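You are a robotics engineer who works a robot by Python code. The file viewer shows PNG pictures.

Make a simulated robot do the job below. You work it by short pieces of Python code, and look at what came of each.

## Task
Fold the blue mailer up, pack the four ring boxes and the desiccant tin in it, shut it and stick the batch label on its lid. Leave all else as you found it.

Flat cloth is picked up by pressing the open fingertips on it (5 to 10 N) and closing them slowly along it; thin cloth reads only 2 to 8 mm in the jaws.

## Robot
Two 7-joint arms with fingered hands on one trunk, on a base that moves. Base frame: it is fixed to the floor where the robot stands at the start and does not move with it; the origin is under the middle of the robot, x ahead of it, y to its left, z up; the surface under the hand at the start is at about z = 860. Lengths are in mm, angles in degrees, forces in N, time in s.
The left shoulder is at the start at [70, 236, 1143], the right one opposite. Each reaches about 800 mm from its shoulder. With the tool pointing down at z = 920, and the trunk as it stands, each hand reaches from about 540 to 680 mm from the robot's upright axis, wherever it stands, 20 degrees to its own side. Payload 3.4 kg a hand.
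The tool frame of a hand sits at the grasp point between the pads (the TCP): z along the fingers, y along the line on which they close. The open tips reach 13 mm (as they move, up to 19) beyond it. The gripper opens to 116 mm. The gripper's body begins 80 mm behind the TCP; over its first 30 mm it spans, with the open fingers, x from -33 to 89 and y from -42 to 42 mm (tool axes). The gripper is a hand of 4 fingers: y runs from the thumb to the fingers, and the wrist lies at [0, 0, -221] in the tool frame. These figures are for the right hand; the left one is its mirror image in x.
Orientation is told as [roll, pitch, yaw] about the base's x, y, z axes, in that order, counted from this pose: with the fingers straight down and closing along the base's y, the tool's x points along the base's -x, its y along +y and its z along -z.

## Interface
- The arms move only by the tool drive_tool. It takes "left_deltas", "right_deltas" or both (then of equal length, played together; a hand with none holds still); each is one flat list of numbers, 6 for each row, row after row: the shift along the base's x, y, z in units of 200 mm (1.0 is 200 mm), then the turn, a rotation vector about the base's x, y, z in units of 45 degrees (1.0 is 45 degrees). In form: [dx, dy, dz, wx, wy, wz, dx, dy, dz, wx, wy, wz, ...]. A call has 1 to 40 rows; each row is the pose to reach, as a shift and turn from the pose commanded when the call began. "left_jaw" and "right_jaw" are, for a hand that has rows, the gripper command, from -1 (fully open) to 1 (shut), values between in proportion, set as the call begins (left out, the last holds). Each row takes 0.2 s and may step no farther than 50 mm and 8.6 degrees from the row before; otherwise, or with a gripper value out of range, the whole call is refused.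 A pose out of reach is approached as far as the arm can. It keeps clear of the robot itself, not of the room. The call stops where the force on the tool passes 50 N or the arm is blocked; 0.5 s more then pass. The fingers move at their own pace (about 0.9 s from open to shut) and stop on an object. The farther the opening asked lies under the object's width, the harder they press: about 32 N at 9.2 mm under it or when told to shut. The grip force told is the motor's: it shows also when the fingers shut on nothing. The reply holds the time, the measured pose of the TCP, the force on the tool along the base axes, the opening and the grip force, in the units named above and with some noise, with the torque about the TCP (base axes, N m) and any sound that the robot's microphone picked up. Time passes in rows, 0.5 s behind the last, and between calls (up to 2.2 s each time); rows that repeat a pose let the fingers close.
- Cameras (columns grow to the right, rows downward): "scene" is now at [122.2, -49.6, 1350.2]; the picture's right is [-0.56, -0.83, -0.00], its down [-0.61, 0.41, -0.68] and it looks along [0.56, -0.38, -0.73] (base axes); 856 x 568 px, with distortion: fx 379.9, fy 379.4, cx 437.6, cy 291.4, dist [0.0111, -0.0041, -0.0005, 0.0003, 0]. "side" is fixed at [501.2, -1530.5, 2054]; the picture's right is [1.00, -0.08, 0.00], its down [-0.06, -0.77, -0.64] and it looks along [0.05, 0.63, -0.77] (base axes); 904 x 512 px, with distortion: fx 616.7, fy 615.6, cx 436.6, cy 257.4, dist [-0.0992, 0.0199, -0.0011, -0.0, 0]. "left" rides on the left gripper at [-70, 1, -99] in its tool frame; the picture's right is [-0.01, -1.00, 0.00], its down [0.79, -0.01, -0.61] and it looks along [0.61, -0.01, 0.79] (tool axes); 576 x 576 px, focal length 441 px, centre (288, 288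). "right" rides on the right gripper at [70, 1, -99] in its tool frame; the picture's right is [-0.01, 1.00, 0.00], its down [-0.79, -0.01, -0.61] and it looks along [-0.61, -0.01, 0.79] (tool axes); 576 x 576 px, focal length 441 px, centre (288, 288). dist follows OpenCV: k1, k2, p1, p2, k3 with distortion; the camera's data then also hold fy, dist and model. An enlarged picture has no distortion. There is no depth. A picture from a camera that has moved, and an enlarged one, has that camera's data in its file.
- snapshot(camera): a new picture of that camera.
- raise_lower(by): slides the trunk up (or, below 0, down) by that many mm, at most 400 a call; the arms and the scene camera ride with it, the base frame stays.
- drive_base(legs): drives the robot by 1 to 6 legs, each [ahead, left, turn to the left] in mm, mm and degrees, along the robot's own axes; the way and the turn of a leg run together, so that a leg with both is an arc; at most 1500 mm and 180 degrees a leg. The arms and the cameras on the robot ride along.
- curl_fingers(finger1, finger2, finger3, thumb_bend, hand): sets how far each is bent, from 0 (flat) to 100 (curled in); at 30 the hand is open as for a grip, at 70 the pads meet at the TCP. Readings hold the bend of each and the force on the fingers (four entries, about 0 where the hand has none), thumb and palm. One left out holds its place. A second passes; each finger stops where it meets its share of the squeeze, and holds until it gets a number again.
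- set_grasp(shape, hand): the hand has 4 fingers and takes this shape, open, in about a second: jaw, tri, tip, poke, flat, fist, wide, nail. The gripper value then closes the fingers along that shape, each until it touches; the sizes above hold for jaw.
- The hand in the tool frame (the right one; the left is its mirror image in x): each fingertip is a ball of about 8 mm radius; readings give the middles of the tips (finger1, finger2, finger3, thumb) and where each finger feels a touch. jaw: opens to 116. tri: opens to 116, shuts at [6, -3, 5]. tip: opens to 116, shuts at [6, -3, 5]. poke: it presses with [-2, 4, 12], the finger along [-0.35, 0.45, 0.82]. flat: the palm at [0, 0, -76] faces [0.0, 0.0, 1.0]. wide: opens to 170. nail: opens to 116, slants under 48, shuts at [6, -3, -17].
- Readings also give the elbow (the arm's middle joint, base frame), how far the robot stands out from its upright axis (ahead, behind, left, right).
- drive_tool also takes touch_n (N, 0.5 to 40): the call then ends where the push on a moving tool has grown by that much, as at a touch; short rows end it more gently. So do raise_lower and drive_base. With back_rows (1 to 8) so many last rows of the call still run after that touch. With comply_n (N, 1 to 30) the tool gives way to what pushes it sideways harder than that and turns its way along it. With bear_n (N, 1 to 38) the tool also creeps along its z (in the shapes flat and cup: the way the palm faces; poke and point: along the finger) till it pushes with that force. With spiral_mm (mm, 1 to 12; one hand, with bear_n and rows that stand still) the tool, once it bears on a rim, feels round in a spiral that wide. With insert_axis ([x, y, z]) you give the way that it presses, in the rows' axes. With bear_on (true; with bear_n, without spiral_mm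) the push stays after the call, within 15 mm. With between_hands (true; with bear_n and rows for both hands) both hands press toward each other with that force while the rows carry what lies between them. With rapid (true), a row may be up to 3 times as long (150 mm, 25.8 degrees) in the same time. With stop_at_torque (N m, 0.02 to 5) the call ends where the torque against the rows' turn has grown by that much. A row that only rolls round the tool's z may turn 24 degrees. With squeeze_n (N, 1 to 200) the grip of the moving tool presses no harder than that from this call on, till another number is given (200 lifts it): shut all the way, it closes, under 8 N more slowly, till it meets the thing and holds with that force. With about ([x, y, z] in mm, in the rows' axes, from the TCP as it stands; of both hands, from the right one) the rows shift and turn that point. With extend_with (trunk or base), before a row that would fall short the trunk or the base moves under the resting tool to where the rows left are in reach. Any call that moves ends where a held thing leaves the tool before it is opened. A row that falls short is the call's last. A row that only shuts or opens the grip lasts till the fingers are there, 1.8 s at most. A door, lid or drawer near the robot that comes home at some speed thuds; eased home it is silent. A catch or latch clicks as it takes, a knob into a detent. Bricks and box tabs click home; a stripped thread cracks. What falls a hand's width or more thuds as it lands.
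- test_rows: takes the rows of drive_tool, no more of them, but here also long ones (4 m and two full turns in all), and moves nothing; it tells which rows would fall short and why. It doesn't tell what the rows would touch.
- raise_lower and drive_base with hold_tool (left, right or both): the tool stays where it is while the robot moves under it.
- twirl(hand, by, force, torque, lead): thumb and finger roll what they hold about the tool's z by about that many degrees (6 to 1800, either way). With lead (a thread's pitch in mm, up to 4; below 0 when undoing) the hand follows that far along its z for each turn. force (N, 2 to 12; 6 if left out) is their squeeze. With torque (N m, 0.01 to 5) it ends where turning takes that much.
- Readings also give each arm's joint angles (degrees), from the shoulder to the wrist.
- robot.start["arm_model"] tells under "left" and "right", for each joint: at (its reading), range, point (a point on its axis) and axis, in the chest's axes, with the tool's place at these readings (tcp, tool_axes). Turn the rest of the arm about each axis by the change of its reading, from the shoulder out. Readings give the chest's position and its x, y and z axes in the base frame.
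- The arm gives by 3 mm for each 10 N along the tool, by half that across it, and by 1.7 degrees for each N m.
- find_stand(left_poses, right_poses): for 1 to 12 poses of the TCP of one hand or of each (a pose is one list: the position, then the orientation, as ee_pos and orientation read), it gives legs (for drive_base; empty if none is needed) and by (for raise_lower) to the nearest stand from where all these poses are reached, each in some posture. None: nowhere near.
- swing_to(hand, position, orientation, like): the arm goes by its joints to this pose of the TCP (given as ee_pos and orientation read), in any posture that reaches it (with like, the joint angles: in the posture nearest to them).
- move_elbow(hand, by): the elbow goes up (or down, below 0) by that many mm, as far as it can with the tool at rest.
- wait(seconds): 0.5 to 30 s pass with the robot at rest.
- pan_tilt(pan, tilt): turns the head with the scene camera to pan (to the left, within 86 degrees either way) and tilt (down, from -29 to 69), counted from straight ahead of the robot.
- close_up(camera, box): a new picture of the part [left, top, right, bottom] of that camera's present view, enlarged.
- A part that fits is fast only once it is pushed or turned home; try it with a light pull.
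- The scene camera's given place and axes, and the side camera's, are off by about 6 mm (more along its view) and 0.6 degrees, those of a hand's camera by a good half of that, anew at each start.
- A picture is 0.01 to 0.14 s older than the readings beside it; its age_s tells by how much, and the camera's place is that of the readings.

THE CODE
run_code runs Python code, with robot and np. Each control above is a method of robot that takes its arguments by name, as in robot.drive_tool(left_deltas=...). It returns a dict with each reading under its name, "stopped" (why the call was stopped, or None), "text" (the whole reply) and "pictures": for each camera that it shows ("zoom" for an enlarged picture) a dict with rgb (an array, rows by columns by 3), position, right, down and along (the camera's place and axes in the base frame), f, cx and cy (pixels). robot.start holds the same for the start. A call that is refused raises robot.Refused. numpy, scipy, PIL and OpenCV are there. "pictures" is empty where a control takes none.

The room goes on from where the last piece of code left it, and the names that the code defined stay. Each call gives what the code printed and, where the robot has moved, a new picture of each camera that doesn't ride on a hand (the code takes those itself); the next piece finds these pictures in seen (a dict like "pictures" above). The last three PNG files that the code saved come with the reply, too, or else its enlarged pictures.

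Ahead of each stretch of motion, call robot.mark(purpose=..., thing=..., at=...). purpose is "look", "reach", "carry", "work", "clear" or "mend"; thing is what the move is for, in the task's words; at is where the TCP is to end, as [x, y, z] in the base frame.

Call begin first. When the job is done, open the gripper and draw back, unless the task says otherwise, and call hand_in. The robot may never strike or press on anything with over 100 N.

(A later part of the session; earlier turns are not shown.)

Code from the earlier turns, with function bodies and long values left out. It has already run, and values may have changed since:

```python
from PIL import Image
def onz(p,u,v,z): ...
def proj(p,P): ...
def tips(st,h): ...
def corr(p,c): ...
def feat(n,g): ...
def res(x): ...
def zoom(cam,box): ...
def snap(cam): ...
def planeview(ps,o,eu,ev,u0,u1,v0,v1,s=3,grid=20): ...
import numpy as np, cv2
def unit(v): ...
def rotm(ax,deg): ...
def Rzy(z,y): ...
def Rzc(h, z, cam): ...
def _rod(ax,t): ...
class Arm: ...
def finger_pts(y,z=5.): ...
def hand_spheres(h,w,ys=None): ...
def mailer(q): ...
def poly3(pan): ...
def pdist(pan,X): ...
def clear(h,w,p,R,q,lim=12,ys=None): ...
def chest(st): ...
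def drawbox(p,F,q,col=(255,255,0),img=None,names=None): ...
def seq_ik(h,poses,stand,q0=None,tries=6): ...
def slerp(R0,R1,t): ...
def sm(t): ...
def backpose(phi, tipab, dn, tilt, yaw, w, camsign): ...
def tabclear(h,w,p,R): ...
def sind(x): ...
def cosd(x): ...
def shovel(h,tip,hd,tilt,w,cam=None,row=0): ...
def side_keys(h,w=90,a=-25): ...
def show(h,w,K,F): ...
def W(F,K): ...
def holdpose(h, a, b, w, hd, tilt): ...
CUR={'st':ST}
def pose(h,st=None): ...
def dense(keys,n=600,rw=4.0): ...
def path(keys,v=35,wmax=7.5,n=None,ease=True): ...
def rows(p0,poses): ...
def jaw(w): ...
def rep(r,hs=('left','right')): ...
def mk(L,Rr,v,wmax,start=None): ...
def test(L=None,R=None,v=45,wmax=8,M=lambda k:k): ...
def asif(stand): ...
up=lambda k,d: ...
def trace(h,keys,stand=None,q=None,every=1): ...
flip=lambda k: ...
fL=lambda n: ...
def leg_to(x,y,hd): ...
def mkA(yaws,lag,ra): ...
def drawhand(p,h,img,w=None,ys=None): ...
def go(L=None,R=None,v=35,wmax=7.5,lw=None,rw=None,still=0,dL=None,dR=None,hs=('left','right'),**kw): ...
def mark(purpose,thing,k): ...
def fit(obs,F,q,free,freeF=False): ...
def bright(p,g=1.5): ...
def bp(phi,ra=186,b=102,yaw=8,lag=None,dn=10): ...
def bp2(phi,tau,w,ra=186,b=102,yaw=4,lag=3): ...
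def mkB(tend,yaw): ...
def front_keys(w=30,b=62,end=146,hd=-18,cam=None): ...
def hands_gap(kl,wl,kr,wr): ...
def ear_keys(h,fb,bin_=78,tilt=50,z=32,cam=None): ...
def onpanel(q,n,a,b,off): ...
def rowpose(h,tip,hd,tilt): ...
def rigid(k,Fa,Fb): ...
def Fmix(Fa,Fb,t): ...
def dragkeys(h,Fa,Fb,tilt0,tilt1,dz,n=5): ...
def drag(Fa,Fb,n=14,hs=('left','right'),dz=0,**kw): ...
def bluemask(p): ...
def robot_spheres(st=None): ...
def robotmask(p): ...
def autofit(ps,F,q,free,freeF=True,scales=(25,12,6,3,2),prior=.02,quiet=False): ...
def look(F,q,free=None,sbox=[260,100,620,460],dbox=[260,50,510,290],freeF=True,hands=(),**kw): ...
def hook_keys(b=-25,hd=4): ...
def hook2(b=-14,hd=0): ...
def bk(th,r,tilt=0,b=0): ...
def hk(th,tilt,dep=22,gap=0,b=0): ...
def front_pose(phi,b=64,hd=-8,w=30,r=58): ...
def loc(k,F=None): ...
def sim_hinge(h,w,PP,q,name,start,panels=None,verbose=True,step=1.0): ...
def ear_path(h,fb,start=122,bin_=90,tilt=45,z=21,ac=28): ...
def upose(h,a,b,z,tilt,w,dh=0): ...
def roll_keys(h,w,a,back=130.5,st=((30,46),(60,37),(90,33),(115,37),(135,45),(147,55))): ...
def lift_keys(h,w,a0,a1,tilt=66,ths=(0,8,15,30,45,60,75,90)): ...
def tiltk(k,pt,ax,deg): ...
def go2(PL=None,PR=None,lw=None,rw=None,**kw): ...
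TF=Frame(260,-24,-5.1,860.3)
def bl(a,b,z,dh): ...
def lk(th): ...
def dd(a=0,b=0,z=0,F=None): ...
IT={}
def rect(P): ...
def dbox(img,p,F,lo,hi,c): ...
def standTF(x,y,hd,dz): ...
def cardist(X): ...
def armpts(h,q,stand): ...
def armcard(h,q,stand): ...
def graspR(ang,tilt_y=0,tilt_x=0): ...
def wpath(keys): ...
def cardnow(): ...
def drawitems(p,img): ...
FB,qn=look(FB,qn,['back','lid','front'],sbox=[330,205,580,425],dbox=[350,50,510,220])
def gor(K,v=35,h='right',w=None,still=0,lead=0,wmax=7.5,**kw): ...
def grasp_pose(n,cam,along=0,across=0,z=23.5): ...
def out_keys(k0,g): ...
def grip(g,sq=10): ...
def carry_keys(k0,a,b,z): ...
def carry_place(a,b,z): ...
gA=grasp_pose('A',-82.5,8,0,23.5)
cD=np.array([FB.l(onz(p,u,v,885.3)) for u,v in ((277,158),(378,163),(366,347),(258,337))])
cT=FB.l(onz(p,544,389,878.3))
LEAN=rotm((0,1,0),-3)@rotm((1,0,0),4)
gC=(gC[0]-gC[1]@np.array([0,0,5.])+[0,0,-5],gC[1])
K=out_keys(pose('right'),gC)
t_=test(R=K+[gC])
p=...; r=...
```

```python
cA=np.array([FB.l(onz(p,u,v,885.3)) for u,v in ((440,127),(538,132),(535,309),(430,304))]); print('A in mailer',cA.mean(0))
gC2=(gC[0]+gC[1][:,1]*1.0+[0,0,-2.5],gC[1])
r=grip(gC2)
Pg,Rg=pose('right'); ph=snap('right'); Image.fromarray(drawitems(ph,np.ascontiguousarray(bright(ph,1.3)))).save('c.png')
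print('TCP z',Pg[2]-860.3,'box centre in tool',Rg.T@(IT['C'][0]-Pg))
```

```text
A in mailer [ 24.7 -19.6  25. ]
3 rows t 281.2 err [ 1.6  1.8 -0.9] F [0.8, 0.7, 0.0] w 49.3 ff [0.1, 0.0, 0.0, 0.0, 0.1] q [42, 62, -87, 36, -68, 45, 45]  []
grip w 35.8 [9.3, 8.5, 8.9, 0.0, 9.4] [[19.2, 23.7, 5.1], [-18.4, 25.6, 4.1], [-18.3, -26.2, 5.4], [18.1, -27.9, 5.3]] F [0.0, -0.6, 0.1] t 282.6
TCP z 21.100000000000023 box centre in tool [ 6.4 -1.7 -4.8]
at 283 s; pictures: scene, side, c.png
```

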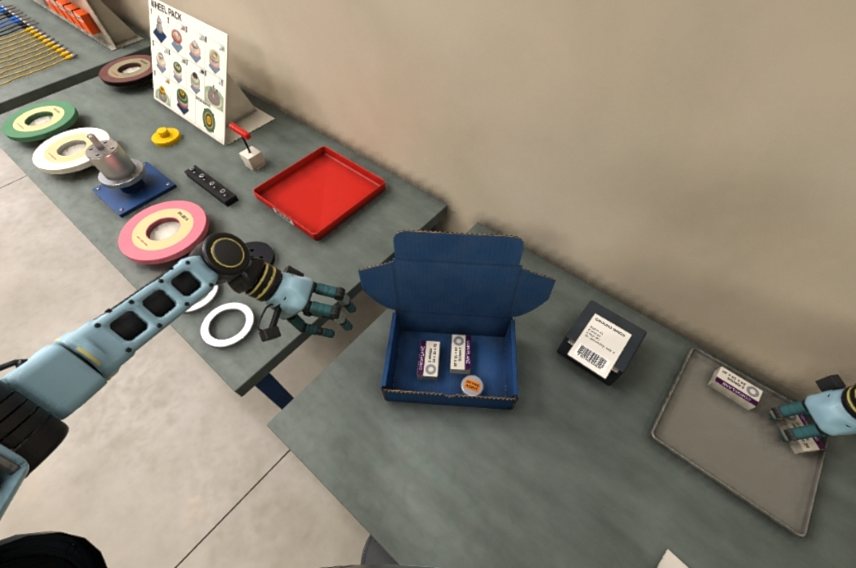

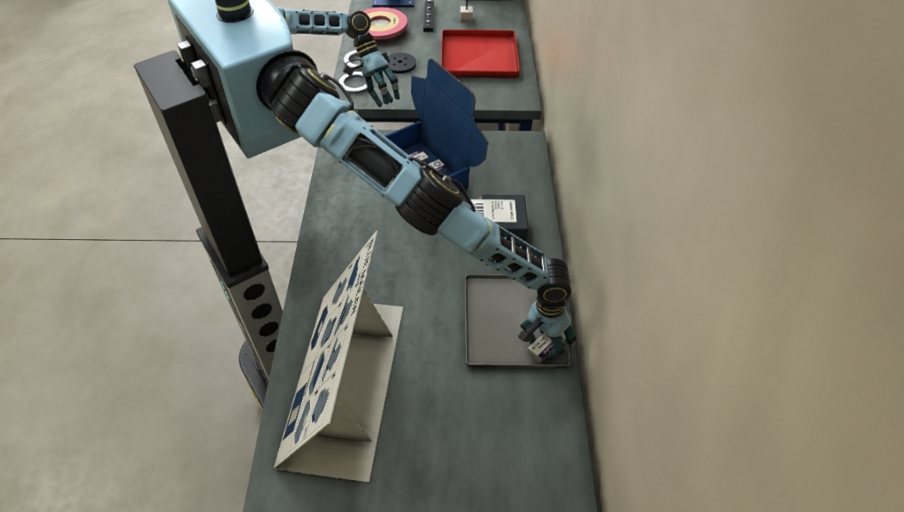

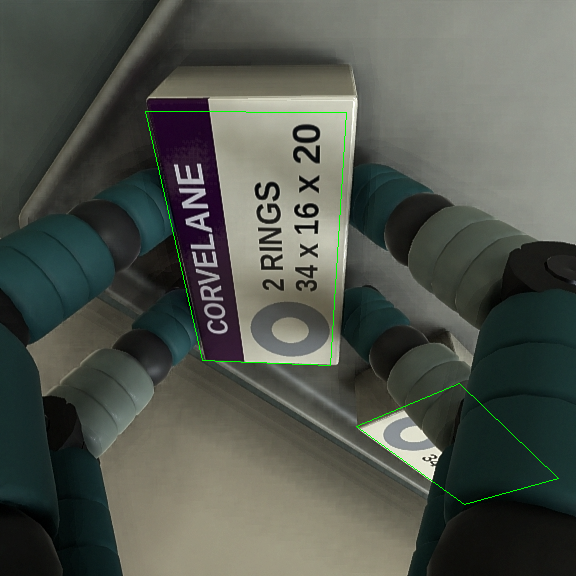

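```python
RP0=graspR(FB.th+180); RP=RP0@LEAN
t_=test(R=carry_keys(pose('right'),15.5,43,42.5)+[(FB.w(np.array([15.5,43,38])),RP)])
if 'every row' in t_['text']: r=carry_place(15.5,43,42.5)
```

```text
every row is in reach
right fingertips at the last pose, as now bent (base frame): [[509.0, -193.0, 891.0], [541.0, -173.0, 894.0], [567.0, -217.0, 897.0], [535.0, -237.0, 895.0]]
least gap to the mailer 10.5
25 rows t 288.8 err [ 0.1 -0.7  0.2] F [-1.1, 0.2, -2.9] w 35.9 ff [9.4, 8.8, 8.6, 0.0, 9.6] q [54, -4, -90, 54, -126, 74, 153]  []
[15.2 42.4 54.7]
6 rows t 290.4 err [-0.  -1.1  7.1] F [-0.3, -0.3, -1.8] w 36.6 ff [9.5, 9.4, 9.7, 0.0, 9.6] q [54, -5, -90, 51, -126, 72, 152] STOP stopped in row 6 (right hand): the force on the tool changed by as muc []
[14.9 42.1 44.6]
at 290 s; pictures: scene, side, a.png
```

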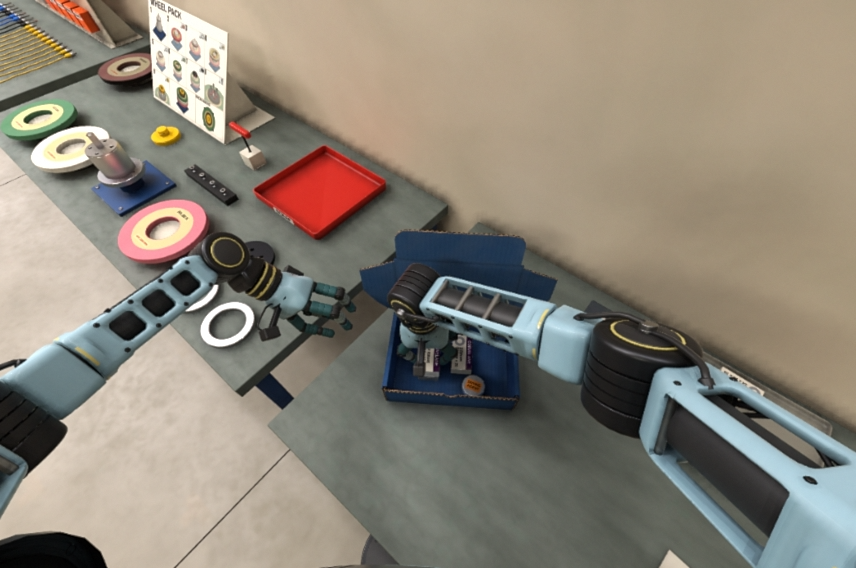

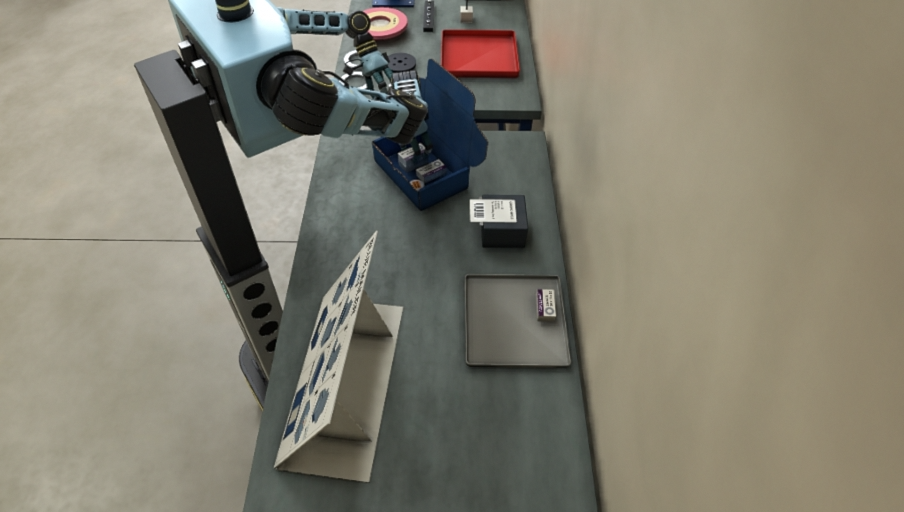

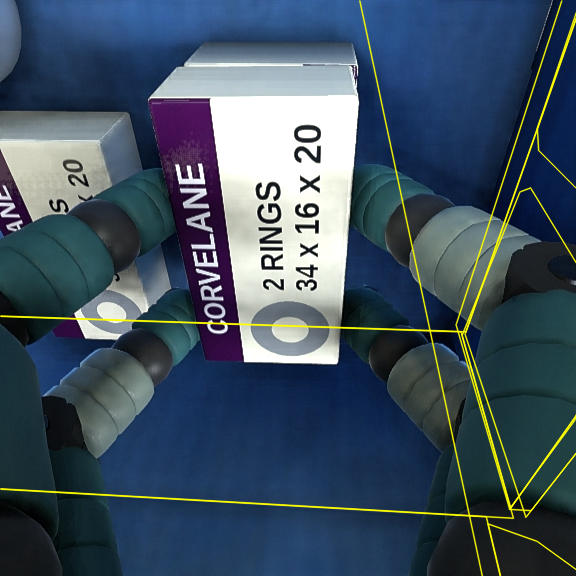

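```python
gB=grasp_pose('B',262.3,7,1.5,24); K=out_keys(pose('right'),gB)
t_=test(R=K+[gB])
if 'every row' in t_['text']:
    mark('reach','ring box',gB)
    r=gor(K,v=[16,26,32,40,44,36,22,16],w=50,lead=1); cardnow()
    ph=snap('right'); Image.fromarray(drawitems(ph,np.ascontiguousarray(bright(ph,1.3)))).save('a.png')
    p=zoom('scene',[370,310,530,420]); Image.fromarray(drawbox(p,FB,qn,img=np.ascontiguousarray(bright(p,1.5)))).save('b.png')
```

```text
every row is in reach
right fingertips at the last pose, as now bent (base frame): [[784.0, -750.0, 880.0], [789.0, -713.0, 880.0], [839.0, -720.0, 879.0], [834.0, -756.0, 880.0]]
23 rows t 296.9 err [-0.4  0.5 -1.8] F [-0.6, -0.1, 0.1] w 50.5 ff [0.0, 0.0, 0.0, 0.0, 0.0] q [50, 59, -86, 45, -81, 54, 20]  []
elbow [ 364. -708.  438.] card gap 141
at 297 s; pictures: scene, side, a.png, b.png
```

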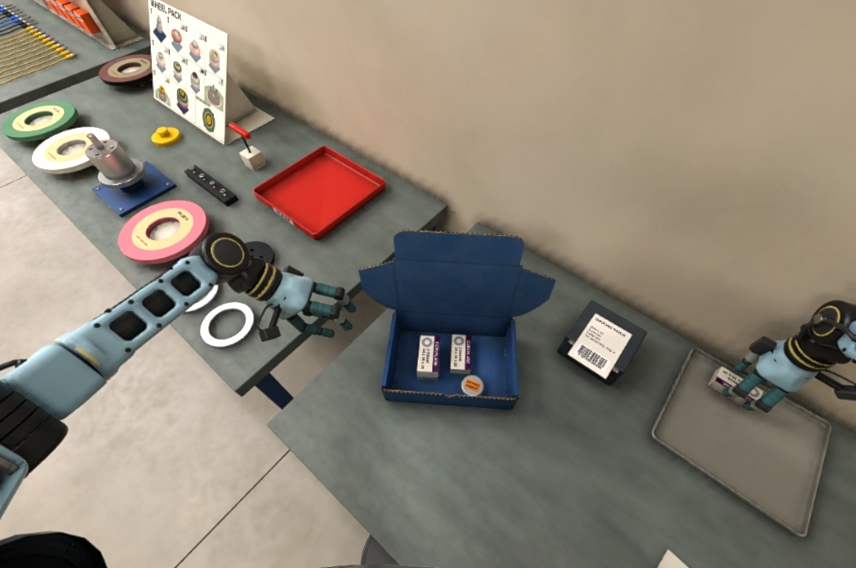

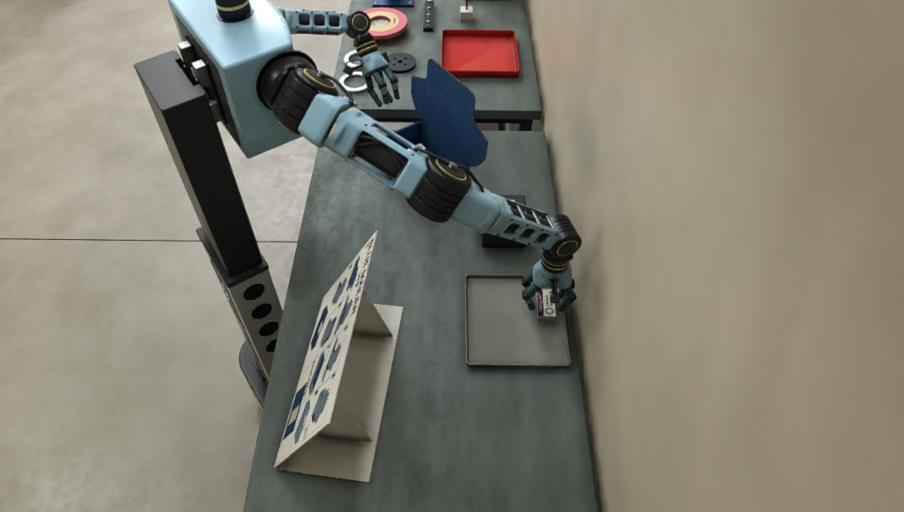

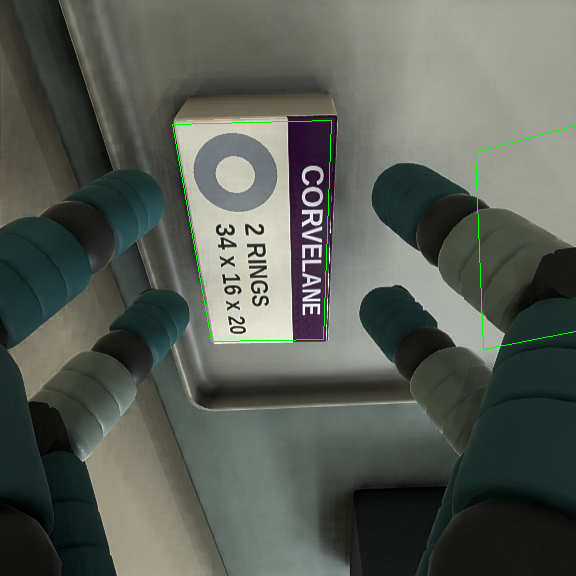

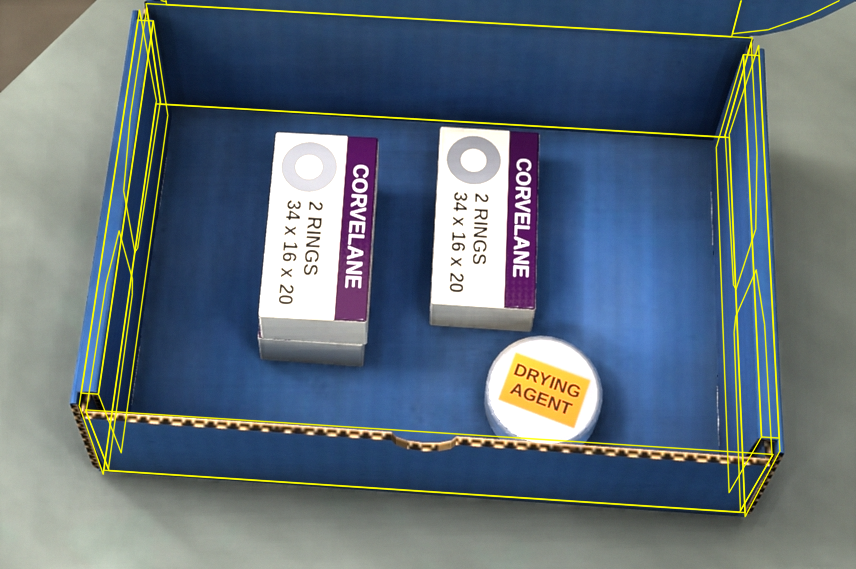

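```python
r=grip((gB[0]-gB[1][:,1]*0.5,gB[1])); RP=RP0
zg=pose('right')[0][2]-860.3; print(zg)
if r['stopped'] is None and 32<r['right_width']<41: r=carry_place(19,-21.5,zg+22)
```

```text
3 rows t 298.1 err [-0.6  0.5  0.8] F [0.3, 0.0, 0.2] w 50.5 ff [0.0, 0.0, 0.0, 0.0, 0.0] q [48, 54, -85, 37, -79, 53, 16]  []
grip w 35.9 [8.8, 8.3, 8.7, 0.0, 8.9] [[19.1, 24.8, 5.1], [-18.6, 25.3, 3.8], [-19.3, -25.6, 5.1], [18.0, -25.3, 3.6]] F [0.5, -0.4, -0.2] t 299.5
22.300000000000068
least gap to the mailer 14.4
21 rows t 305.0 err [ 1.1  0.4 -0.7] F [0.4, -0.8, -2.5] w 35.9 ff [9.0, 8.7, 8.7, 0.0, 8.8] q [55, 11, -89, 66, -120, 72, 149]  []
[ 20.1 -21.7  55.6]
6 rows t 306.7 err [1.9 0.4 6. ] F [-0.3, -0.6, -1.9] w 35.9 ff [9.1, 8.9, 9.1, 0.0, 9.0] q [54, 10, -89, 64, -120, 70, 148] STOP stopped in row 6 (right hand): the force on the tool changed by as muc []
[ 20.8 -22.1  45.3]
at 307 s; pictures: scene, side, a.png
```

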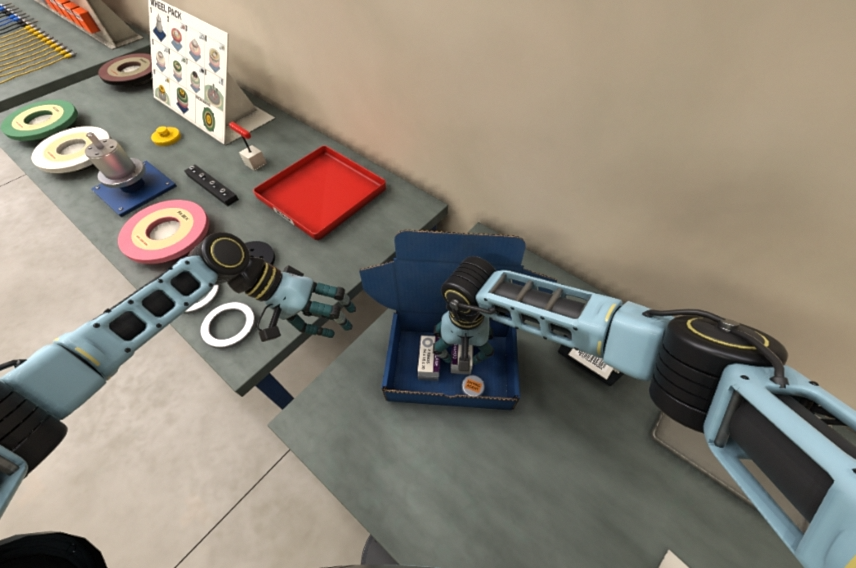

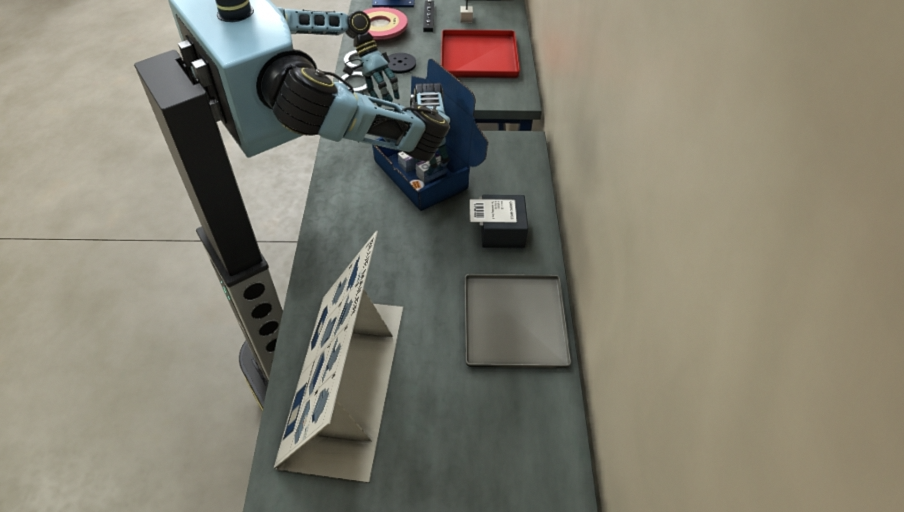

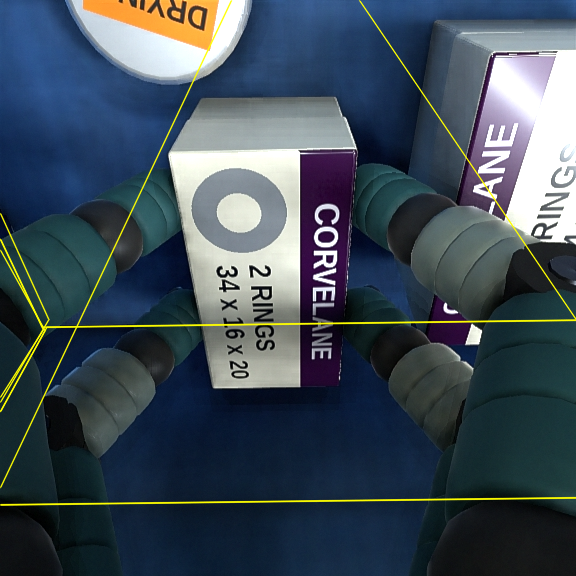

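```python
def lidpt(q,d,b=0,off=0):
    R,t,_=mailer(q)['lid']; return R@np.array([151+d,b,off])+t
print(lidpt(qn,72),lidpt(qn,48),lidpt(qn,151.6))
def wing_keys(h,q,last=-37):
    out=[]
    for da,db,z,dh in ((40,52,146,10),(8,52,146,8),(-13,45,146,5),(-30,32,144,3),(-40,16,140,0),(-45,-1,134,0),(-45,-19,128,0),(-41,-35,124,0),(last,-44,123,0)):
        a0=lidpt(q,z-74.5)[0]; out.append(upose(h,a0+da,110+db,z,45,0,dh*(1 if h=='left' else -1)))
    return out
WL=wing_keys('left',qn)
A=[(np.array([85,212,135.]),WL[0][1]),(np.array([124,200,144.]),WL[0][1]),WL[0]]
for p,R in path([loc(pose('left'))]+A,15): print(np.round(p),clear('left',0,p,R,qn,14),clear('left',34,p,R,qn,14))
print(sim_hinge('left',0,path(WL,10),qn,'wingL',0))
print([hands_gap(k,0,pose('right'),36) for k in W(FB,WL[-3:])])
_=test(L=W(FB,A+WL[1:]))
```

```text
[ 89.3   0.  146.1] [ 87.3   0.  122.1] [ 95.8   0.  225.4]
[ 38. 211. 120.] {} {}
[ 51. 212. 124.] {} {}
[ 65. 212. 129.] {} {'wingL': (10.7, 'f2 tip')}
[ 79. 212. 133.] {} {}
[ 93. 211. 137.] {} {'wingL': (8.8, 'f1 tip')}
[107. 209. 140.] {'wingL': (13.6, 'f1 tip')} {'wingL': (1.9, 'f1 tip')}
[120. 204. 143.] {'wingL': (13.1, 'f1 tip')} {'wingL': (6.4, 'f1 tip')}
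[126. 191. 144.] {'wingL': (7.0, 'f1 prox')} {'wingL': (6.0, 'f1 prox')}
[127. 177. 145.] {'wingL': (3.9, 'f1 prox')} {'wingL': (5.4, 'f1 prox')}
[128. 172. 145.] {'wingL': (3.1, 'f1 prox')} {'wingL': (5.1, 'f1 prox')}
[123.9 171.8 144.6] 1.0 {'wingL': (0.5, 'f1 prox')}
[114.9 171.8 144.6] 9.0 {'wingL': (0.3, 'f1 prox')}
[105.3 171.8 144.6] 18.0 {'wingL': (-0.0, 'f1 prox')}
[ 95.8 171.8 144.6] 27.0 {'wingL': (-0.1, 'f1 prox')}
[ 86.5 169.9 144.6] 36.0 {'wingL': (0.1, 'f1 prox')}
[ 77.7 166.  144.6] 45.0 {'wingL': (0.4, 'f1 prox')}
[ 69.4 161.4 144.3] 53.0 {'wingL': (0.1, 'f1 prox')}
[ 62.  155.4 143.3] 62.0 {'wingL': (0.2, 'f1 tip')}
[ 55.8 148.4 141.9] 71.0 {'wingL': (0.5, 'f1 tip')}
[ 50.9 140.4 139.9] 79.0 {'wingL': (0.4, 'f1 tip')}
[ 47.1 132.  137.4] 87.0 {'wingL': (0.2, 'f1 tip')}
[ 44.  123.6 134.3] 102.0 {'wingL': (0.0, 'f2 tip')}
[ 43.1 114.6 131.1] 121.0 {'wingL': (0.0, 'f2 tip')}
[ 42.8 105.6 128. ] 136.0 {'wingL': (-0.2, 'f2 tip')}
[ 43.2  96.4 125.3] 148.0 {'wingL': (0.0, 'f2 tip')}
[ 45.6  87.5 123. ] 158.0 {'wingL': (-0.2, 'f2 tip')}
[ 48.7  79.2 121.9] 166.0 {'wingL': (-0.1, 'f2 tip')}
[ 50.4  75.9 121.6] 169.0 {'lid': (7.3, 'f3 dist'), 'wingL': (-0.1, 'f2 tip')}
[1.0, 9.0, 18.0, 27.0, 36.0, 45.0, 53.0, 62.0, 71.0, 79.0, 87.0, 102.0, 121.0, 136.0, 148.0, 158.0, 166.0, 169.0]
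[(63, 'f1 tip', 'palm'), (48, 'f1 tip', 'f2 prox'), (39, 'f1 tip', 'f2 prox')]
every row is in reach
left fingertips at the last pose, as now bent (base frame): [[544.0, -185.0, 998.0], [577.0, -166.0, 998.0], [560.0, -136.0, 962.0], [527.0, -155.0, 963.0]]
at 307 s; pictures: scene, side
```

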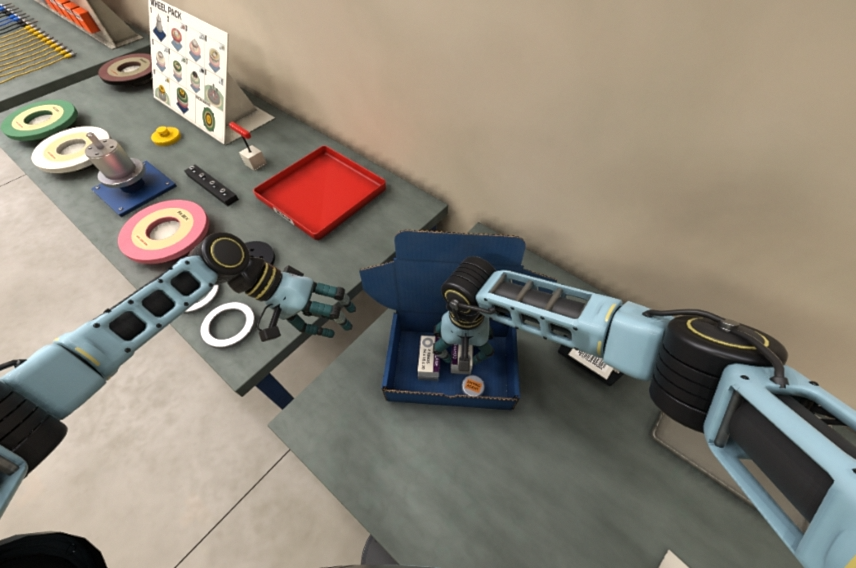

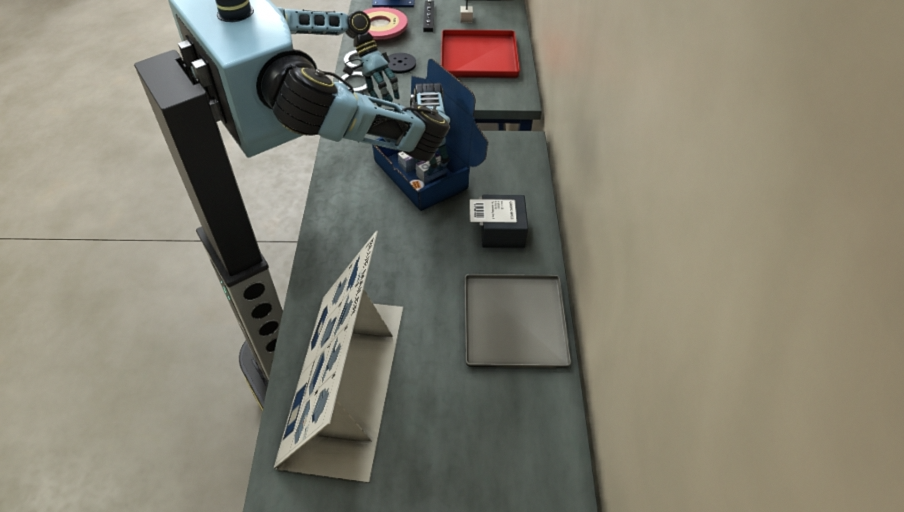

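```python
A=[(np.array([85,216,135.]),WL[0][1]),(np.array([126,208,144.]),WL[0][1])]
mark('reach','left lid wing of the blue mailer',W(FB,[WL[0]])[0])
r=go(L=W(FB,A),v=22,lw=0,dR=[0,0,-4.5],still=2)
print(r['left_bend'])
F5,q5=look(FB,qn,['back','lid'],sbox=[300,195,580,425],dbox=[350,40,510,220],hands=('left',))
```

```text
rows 8
t 308.8 stopped: None
  left [548.9, -5.0, 1006.5] [44.9, 0.1, -139.9] F [-0.3, 0.1, 0.2] T [0.0, -0.01, -0.03] w 0.1 g 12.0 ff [0.1, 0.0, 0.0, 0.0, 0.0, 0.0] q [41, 33, -41, 54, 95, -70, -86]
  right [575.0, -257.0, 905.4] [0.1, -0.1, 30.2] F [0.4, -1.7, 9.2] T [0.05, -0.01, -0.02] w 36.3 g 10.3 ff [9.7, 9.8, 10.8, 0.0, 9.8, 0.0] q [54, 10, -89, 63, -120, 70, 148]
  > right_touch: [[18.6, 19.9, 4.3], [-19.3, 20.0, 3.8], [-19.5, -19.8, 4.2], [17.2, -20.2, 3.9]]
  > left joints allow a turn about the tool's z of: [80.0, -260.0]
  > right joints allow a turn about the tool's z of: [30.0, -320.0]
  > stops so far: 1, the hardest at 53 N
[71.0, 70.0, 73.0, 73.0]
fit [ 546.2 -246.7] 30.0 {'back': 85.4, 'lid': 0.1, 'earBL': 90, 'earBR': 90, 'front': 88.3, 'earFL': 90, 'earFR': 90, 'outR': 90, 'inR': 180, 'outL': 90, 'inL': 180} median 1.19 n 552
at 309 s; pictures: scene, side, a.png, b.png
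```

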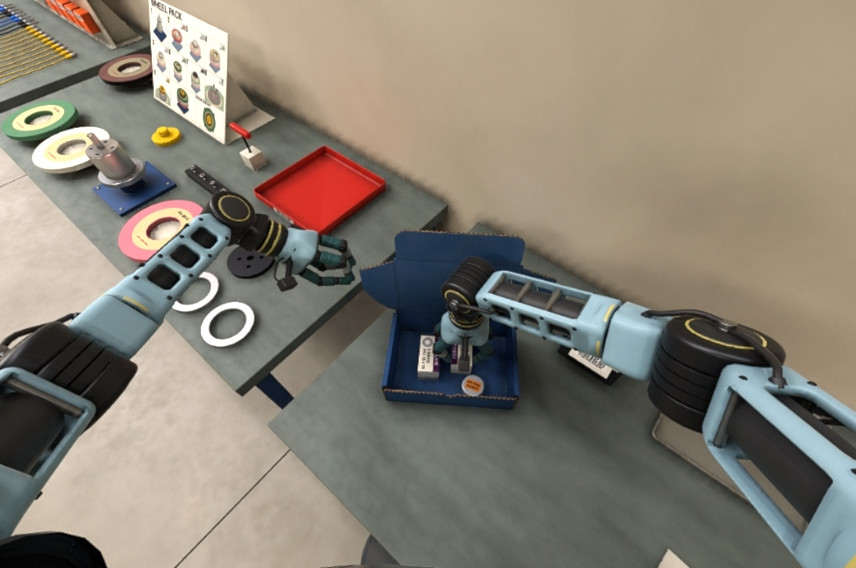

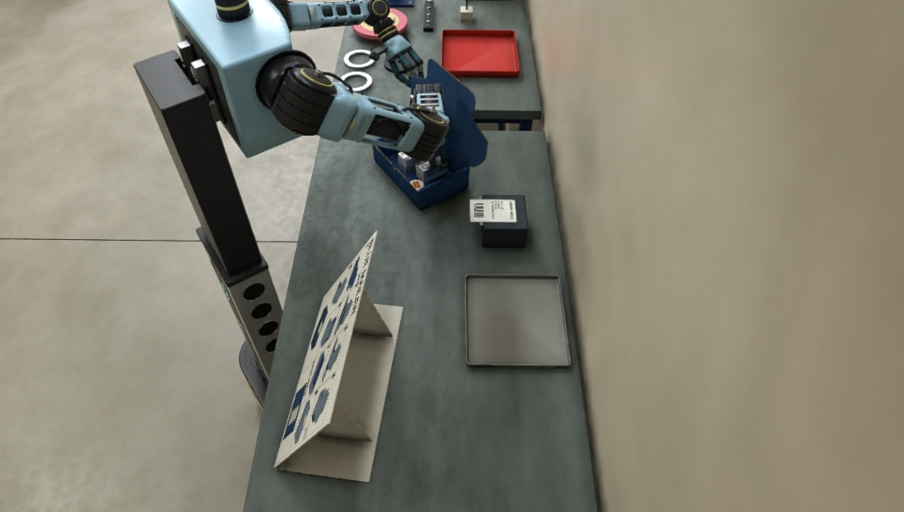

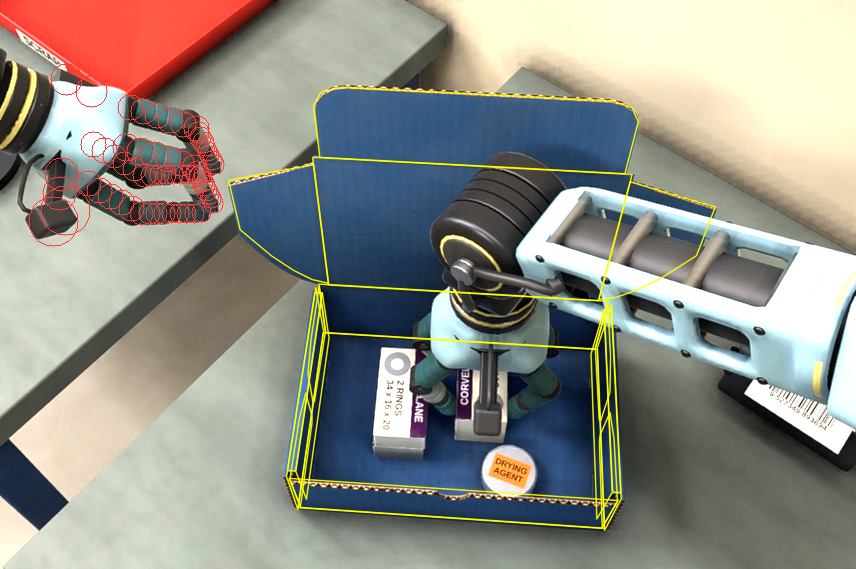

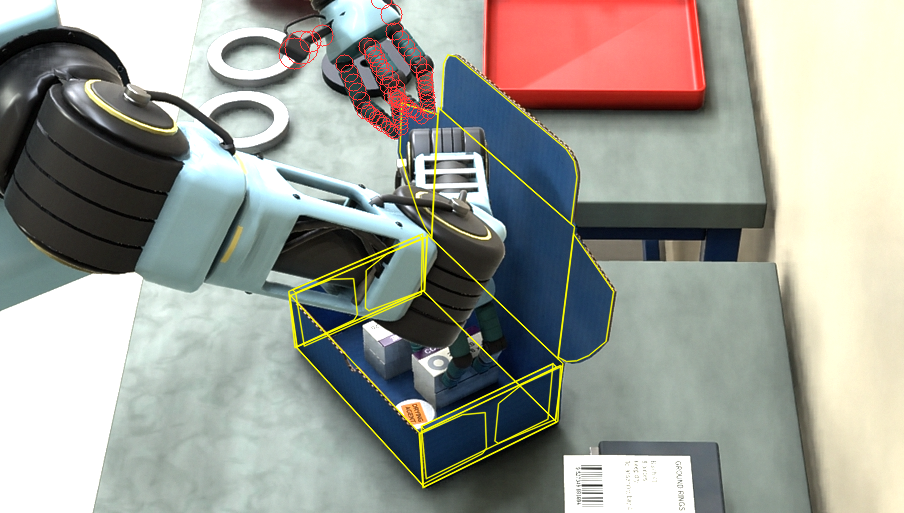

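```python
mark('work','left lid wing of the blue mailer',W(FB,[WL[-1]])[0])
r=go(L=W(FB,WL[:7]),v=[22,18]+[16]*6,squeeze_n=200)
qq=dict(qn,wingL=135)
F5,q5=look(FB,qq,['back','lid'],sbox=[330,205,560,415],dbox=[350,40,510,220])
pl=snap('left'); Image.fromarray(drawbox(pl,FB,q5,img=np.ascontiguousarray(bright(pl,1.7)))).save('c.png')
```

```text
rows 12
t 311.9 stopped: None
  left [532.0, -137.6, 987.2] [44.9, 0.2, -149.6] F [-3.5, 5.8, 1.3] T [-0.02, -0.05, 0.14] w 1.2 g 31.9 ff [0.1, 0.0, 0.1, 0.0, 0.0, 0.0] q [32, 34, -47, 76, 90, -64, -76]
  right [575.3, -257.2, 905.8] [-0.1, -0.1, 30.0] F [1.3, -2.8, 7.3] T [-0.01, 0.01, -0.05] w 37.3 g 10.2 ff [9.8, 10.1, 10.9, 0.0, 10.5, 0.1] q [54, 10, -89, 63, -120, 70, 148]
  > right_touch: [[18.1, 19.6, 4.3], [-18.1, 20.0, 3.7], [-19.7, -21.1, 4.2], [17.4, -21.1, 3.8]]
  > left joints allow a turn about the tool's z of: [90.0, -250.0]
  > stops so far: 1, the hardest at 53 N
fit [ 550.6 -255.3] 27.6 {'back': 85.5, 'lid': 8.5, 'earBL': 90, 'earBR': 90, 'front': 88.3, 'earFL': 90, 'earFR': 90, 'outR': 90, 'inR': 180, 'outL': 90, 'inL': 180, 'wingL': 135} median 1.32 n 466
at 312 s; pictures: scene, side, a.png, b.png, c.png
```

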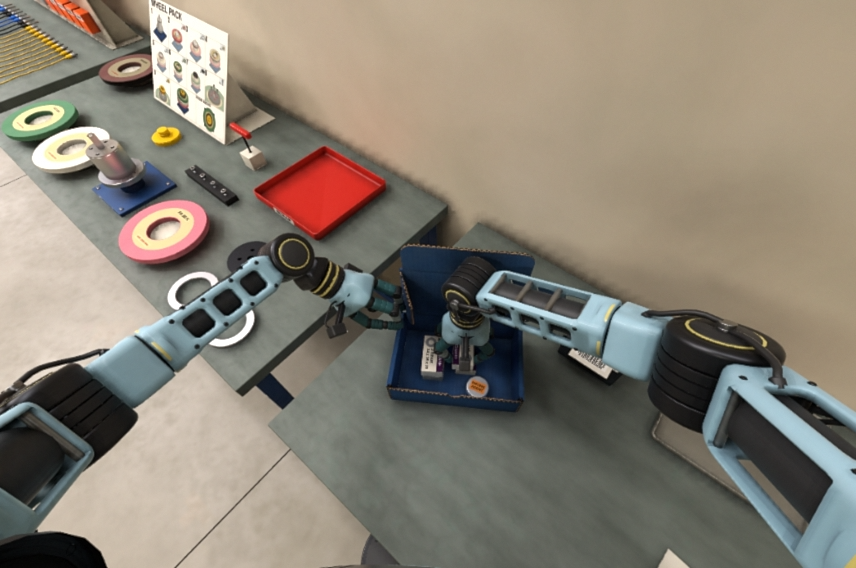

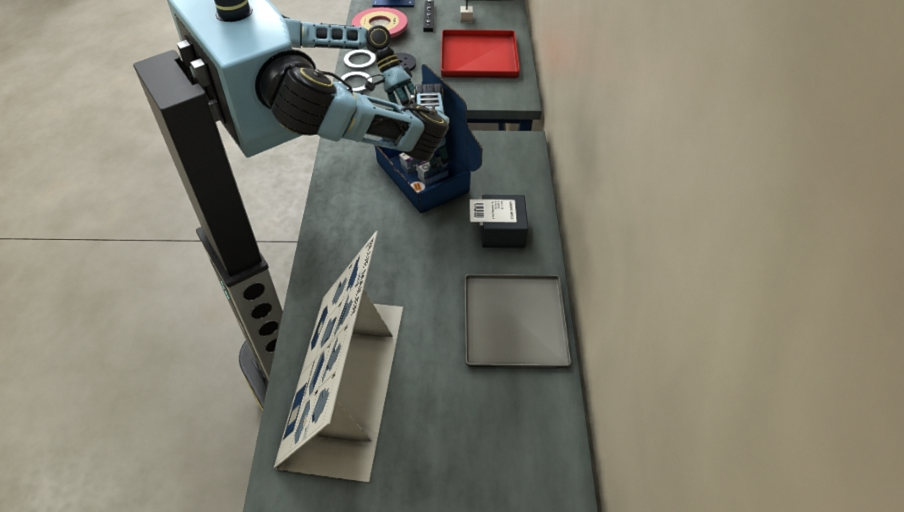

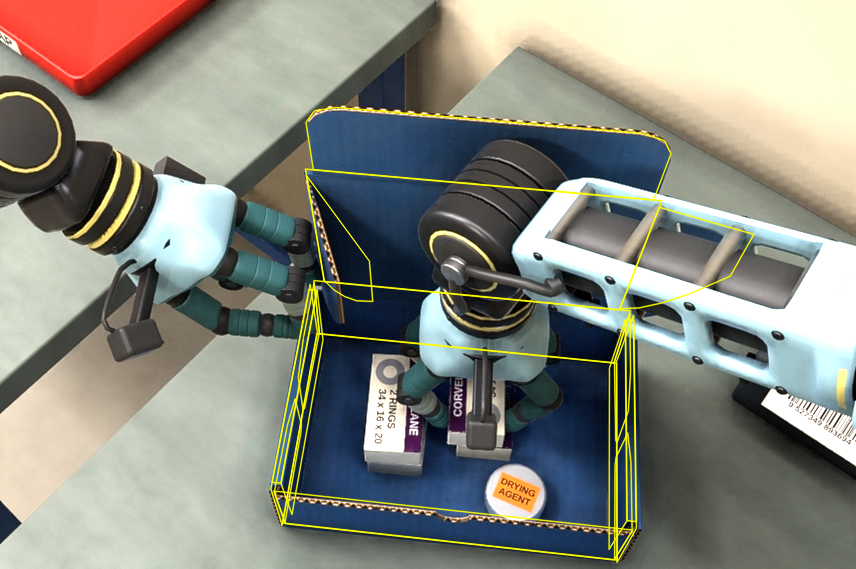

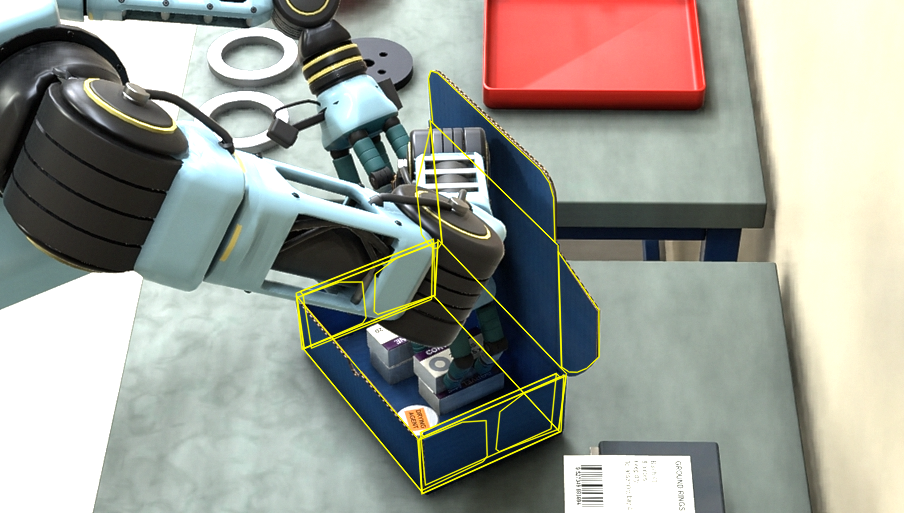

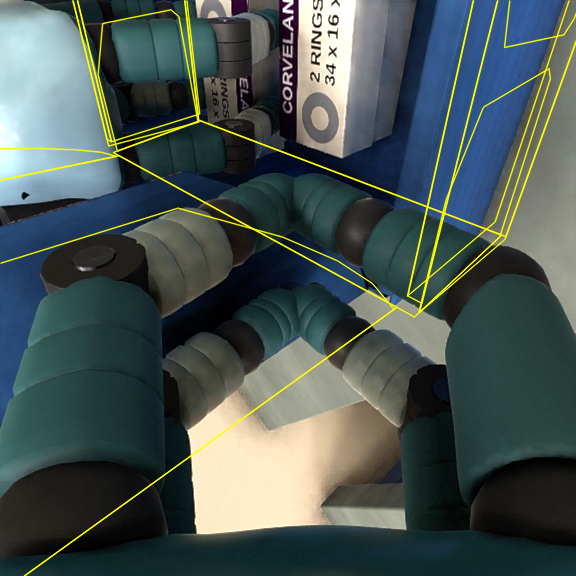

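```python
FB_old=FB; FB=F5; qn=dict(q5,wingL=110)
print(FB.l(tips(CUR['st'],'left')),loc(pose('left'))[0],loc(pose('right'))[0],lidpt(qn,55))
ps=zoom('scene',[370,240,460,340]); img=np.ascontiguousarray(bright(ps,2.0))
for e,c in ((100,(255,255,0)),(110,(0,255,0)),(120,(255,0,0))):
    uv=proj(ps,FB.w(poly3(mailer(dict(qn,wingL=e))['wingL']))); cv2.polylines(img,[np.int32(uv)],True,c,1)
Image.fromarray(img).save('a.png')
```

```text
[[ 19.4 106.5 129.9]
 [ 57.  108.5 129.9]
 [ 56.7 112.5 122.3]
 [ 18.8 113.2 123.9]] [ 38.  112.9 126.9] [ 21.  -13.2  45.5] [ 80.    0.  129.1]
at 312 s; pictures: a.png
```

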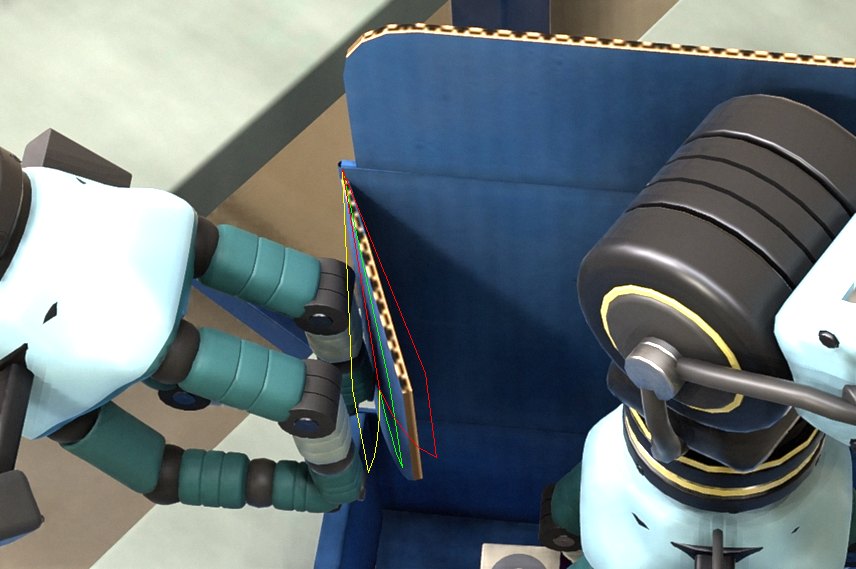

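```python
import inspect
print(qn); print(FB.o,FB.th)
for h in ('left','right'):
    k=loc(pose(h)); print(h,k[0],'\n',k[1]); print([FB.l(t) for t in tips(CUR['st'],h)])
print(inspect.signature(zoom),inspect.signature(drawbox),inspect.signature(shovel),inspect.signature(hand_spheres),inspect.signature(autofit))
p=zoom('scene',[300,170,620,450]); 
from PIL import Image
Image.fromarray(p['rgb']).save('a.png')
p2=zoom('side',[340,30,530,230]); Image.fromarray(p2['rgb']).save('b.png')
p3=snap('left'); Image.fromarray(p3['rgb']).save('c.png')
m=mailer(qn)
for k,v in m.items(): print(k,np.round(poly3(v),0).tolist())
```

```text
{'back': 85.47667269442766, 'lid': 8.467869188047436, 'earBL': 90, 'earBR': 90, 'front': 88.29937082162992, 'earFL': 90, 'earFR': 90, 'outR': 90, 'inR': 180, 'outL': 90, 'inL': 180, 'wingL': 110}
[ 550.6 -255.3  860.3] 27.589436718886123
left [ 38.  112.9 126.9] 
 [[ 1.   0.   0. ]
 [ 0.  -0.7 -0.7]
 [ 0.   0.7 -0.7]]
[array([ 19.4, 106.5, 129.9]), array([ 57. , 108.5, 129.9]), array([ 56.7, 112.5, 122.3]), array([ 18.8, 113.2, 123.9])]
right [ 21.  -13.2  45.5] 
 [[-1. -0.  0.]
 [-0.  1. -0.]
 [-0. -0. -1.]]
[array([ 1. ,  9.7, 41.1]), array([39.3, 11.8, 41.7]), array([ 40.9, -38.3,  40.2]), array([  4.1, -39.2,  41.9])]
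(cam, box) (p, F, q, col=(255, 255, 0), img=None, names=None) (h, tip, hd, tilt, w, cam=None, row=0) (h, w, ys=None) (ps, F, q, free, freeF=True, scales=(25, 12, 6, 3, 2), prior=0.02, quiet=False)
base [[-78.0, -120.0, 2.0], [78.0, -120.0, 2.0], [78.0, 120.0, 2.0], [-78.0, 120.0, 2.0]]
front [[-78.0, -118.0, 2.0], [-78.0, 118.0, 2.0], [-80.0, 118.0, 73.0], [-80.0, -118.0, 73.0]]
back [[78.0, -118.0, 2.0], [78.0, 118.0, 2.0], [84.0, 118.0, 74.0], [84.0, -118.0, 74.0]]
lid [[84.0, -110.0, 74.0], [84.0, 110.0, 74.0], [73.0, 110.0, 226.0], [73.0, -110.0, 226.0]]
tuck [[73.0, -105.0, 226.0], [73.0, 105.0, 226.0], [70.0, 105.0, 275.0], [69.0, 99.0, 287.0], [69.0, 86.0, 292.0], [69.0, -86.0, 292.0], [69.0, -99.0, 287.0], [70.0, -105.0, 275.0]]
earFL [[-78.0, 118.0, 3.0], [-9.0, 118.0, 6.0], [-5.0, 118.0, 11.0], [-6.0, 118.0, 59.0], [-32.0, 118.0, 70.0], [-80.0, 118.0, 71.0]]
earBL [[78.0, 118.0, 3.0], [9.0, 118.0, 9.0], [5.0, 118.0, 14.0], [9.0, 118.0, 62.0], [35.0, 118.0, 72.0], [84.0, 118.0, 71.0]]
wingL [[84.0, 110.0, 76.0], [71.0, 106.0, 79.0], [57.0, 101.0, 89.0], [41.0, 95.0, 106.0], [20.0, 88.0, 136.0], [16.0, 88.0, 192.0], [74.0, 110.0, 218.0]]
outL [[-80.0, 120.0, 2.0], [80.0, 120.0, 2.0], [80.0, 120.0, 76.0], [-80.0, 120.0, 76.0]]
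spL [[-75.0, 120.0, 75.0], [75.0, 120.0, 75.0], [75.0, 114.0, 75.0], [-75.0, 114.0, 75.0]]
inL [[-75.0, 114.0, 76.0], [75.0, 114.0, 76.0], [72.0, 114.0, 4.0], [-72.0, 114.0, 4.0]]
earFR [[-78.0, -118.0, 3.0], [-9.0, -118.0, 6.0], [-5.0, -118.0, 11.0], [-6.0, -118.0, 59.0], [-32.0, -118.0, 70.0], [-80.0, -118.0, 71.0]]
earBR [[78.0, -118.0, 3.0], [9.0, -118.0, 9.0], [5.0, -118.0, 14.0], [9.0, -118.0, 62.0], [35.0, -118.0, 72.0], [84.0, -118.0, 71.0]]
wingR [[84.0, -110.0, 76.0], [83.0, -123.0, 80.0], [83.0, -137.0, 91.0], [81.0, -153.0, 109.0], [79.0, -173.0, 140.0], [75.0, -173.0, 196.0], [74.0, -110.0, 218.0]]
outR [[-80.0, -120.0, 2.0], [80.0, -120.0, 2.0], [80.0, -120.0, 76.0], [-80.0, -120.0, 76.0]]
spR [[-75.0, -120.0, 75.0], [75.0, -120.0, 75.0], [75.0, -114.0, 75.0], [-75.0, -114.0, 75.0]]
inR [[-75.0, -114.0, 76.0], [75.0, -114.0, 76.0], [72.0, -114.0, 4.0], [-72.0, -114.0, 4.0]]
at 312 s; pictures: a.png, b.png, c.png
```

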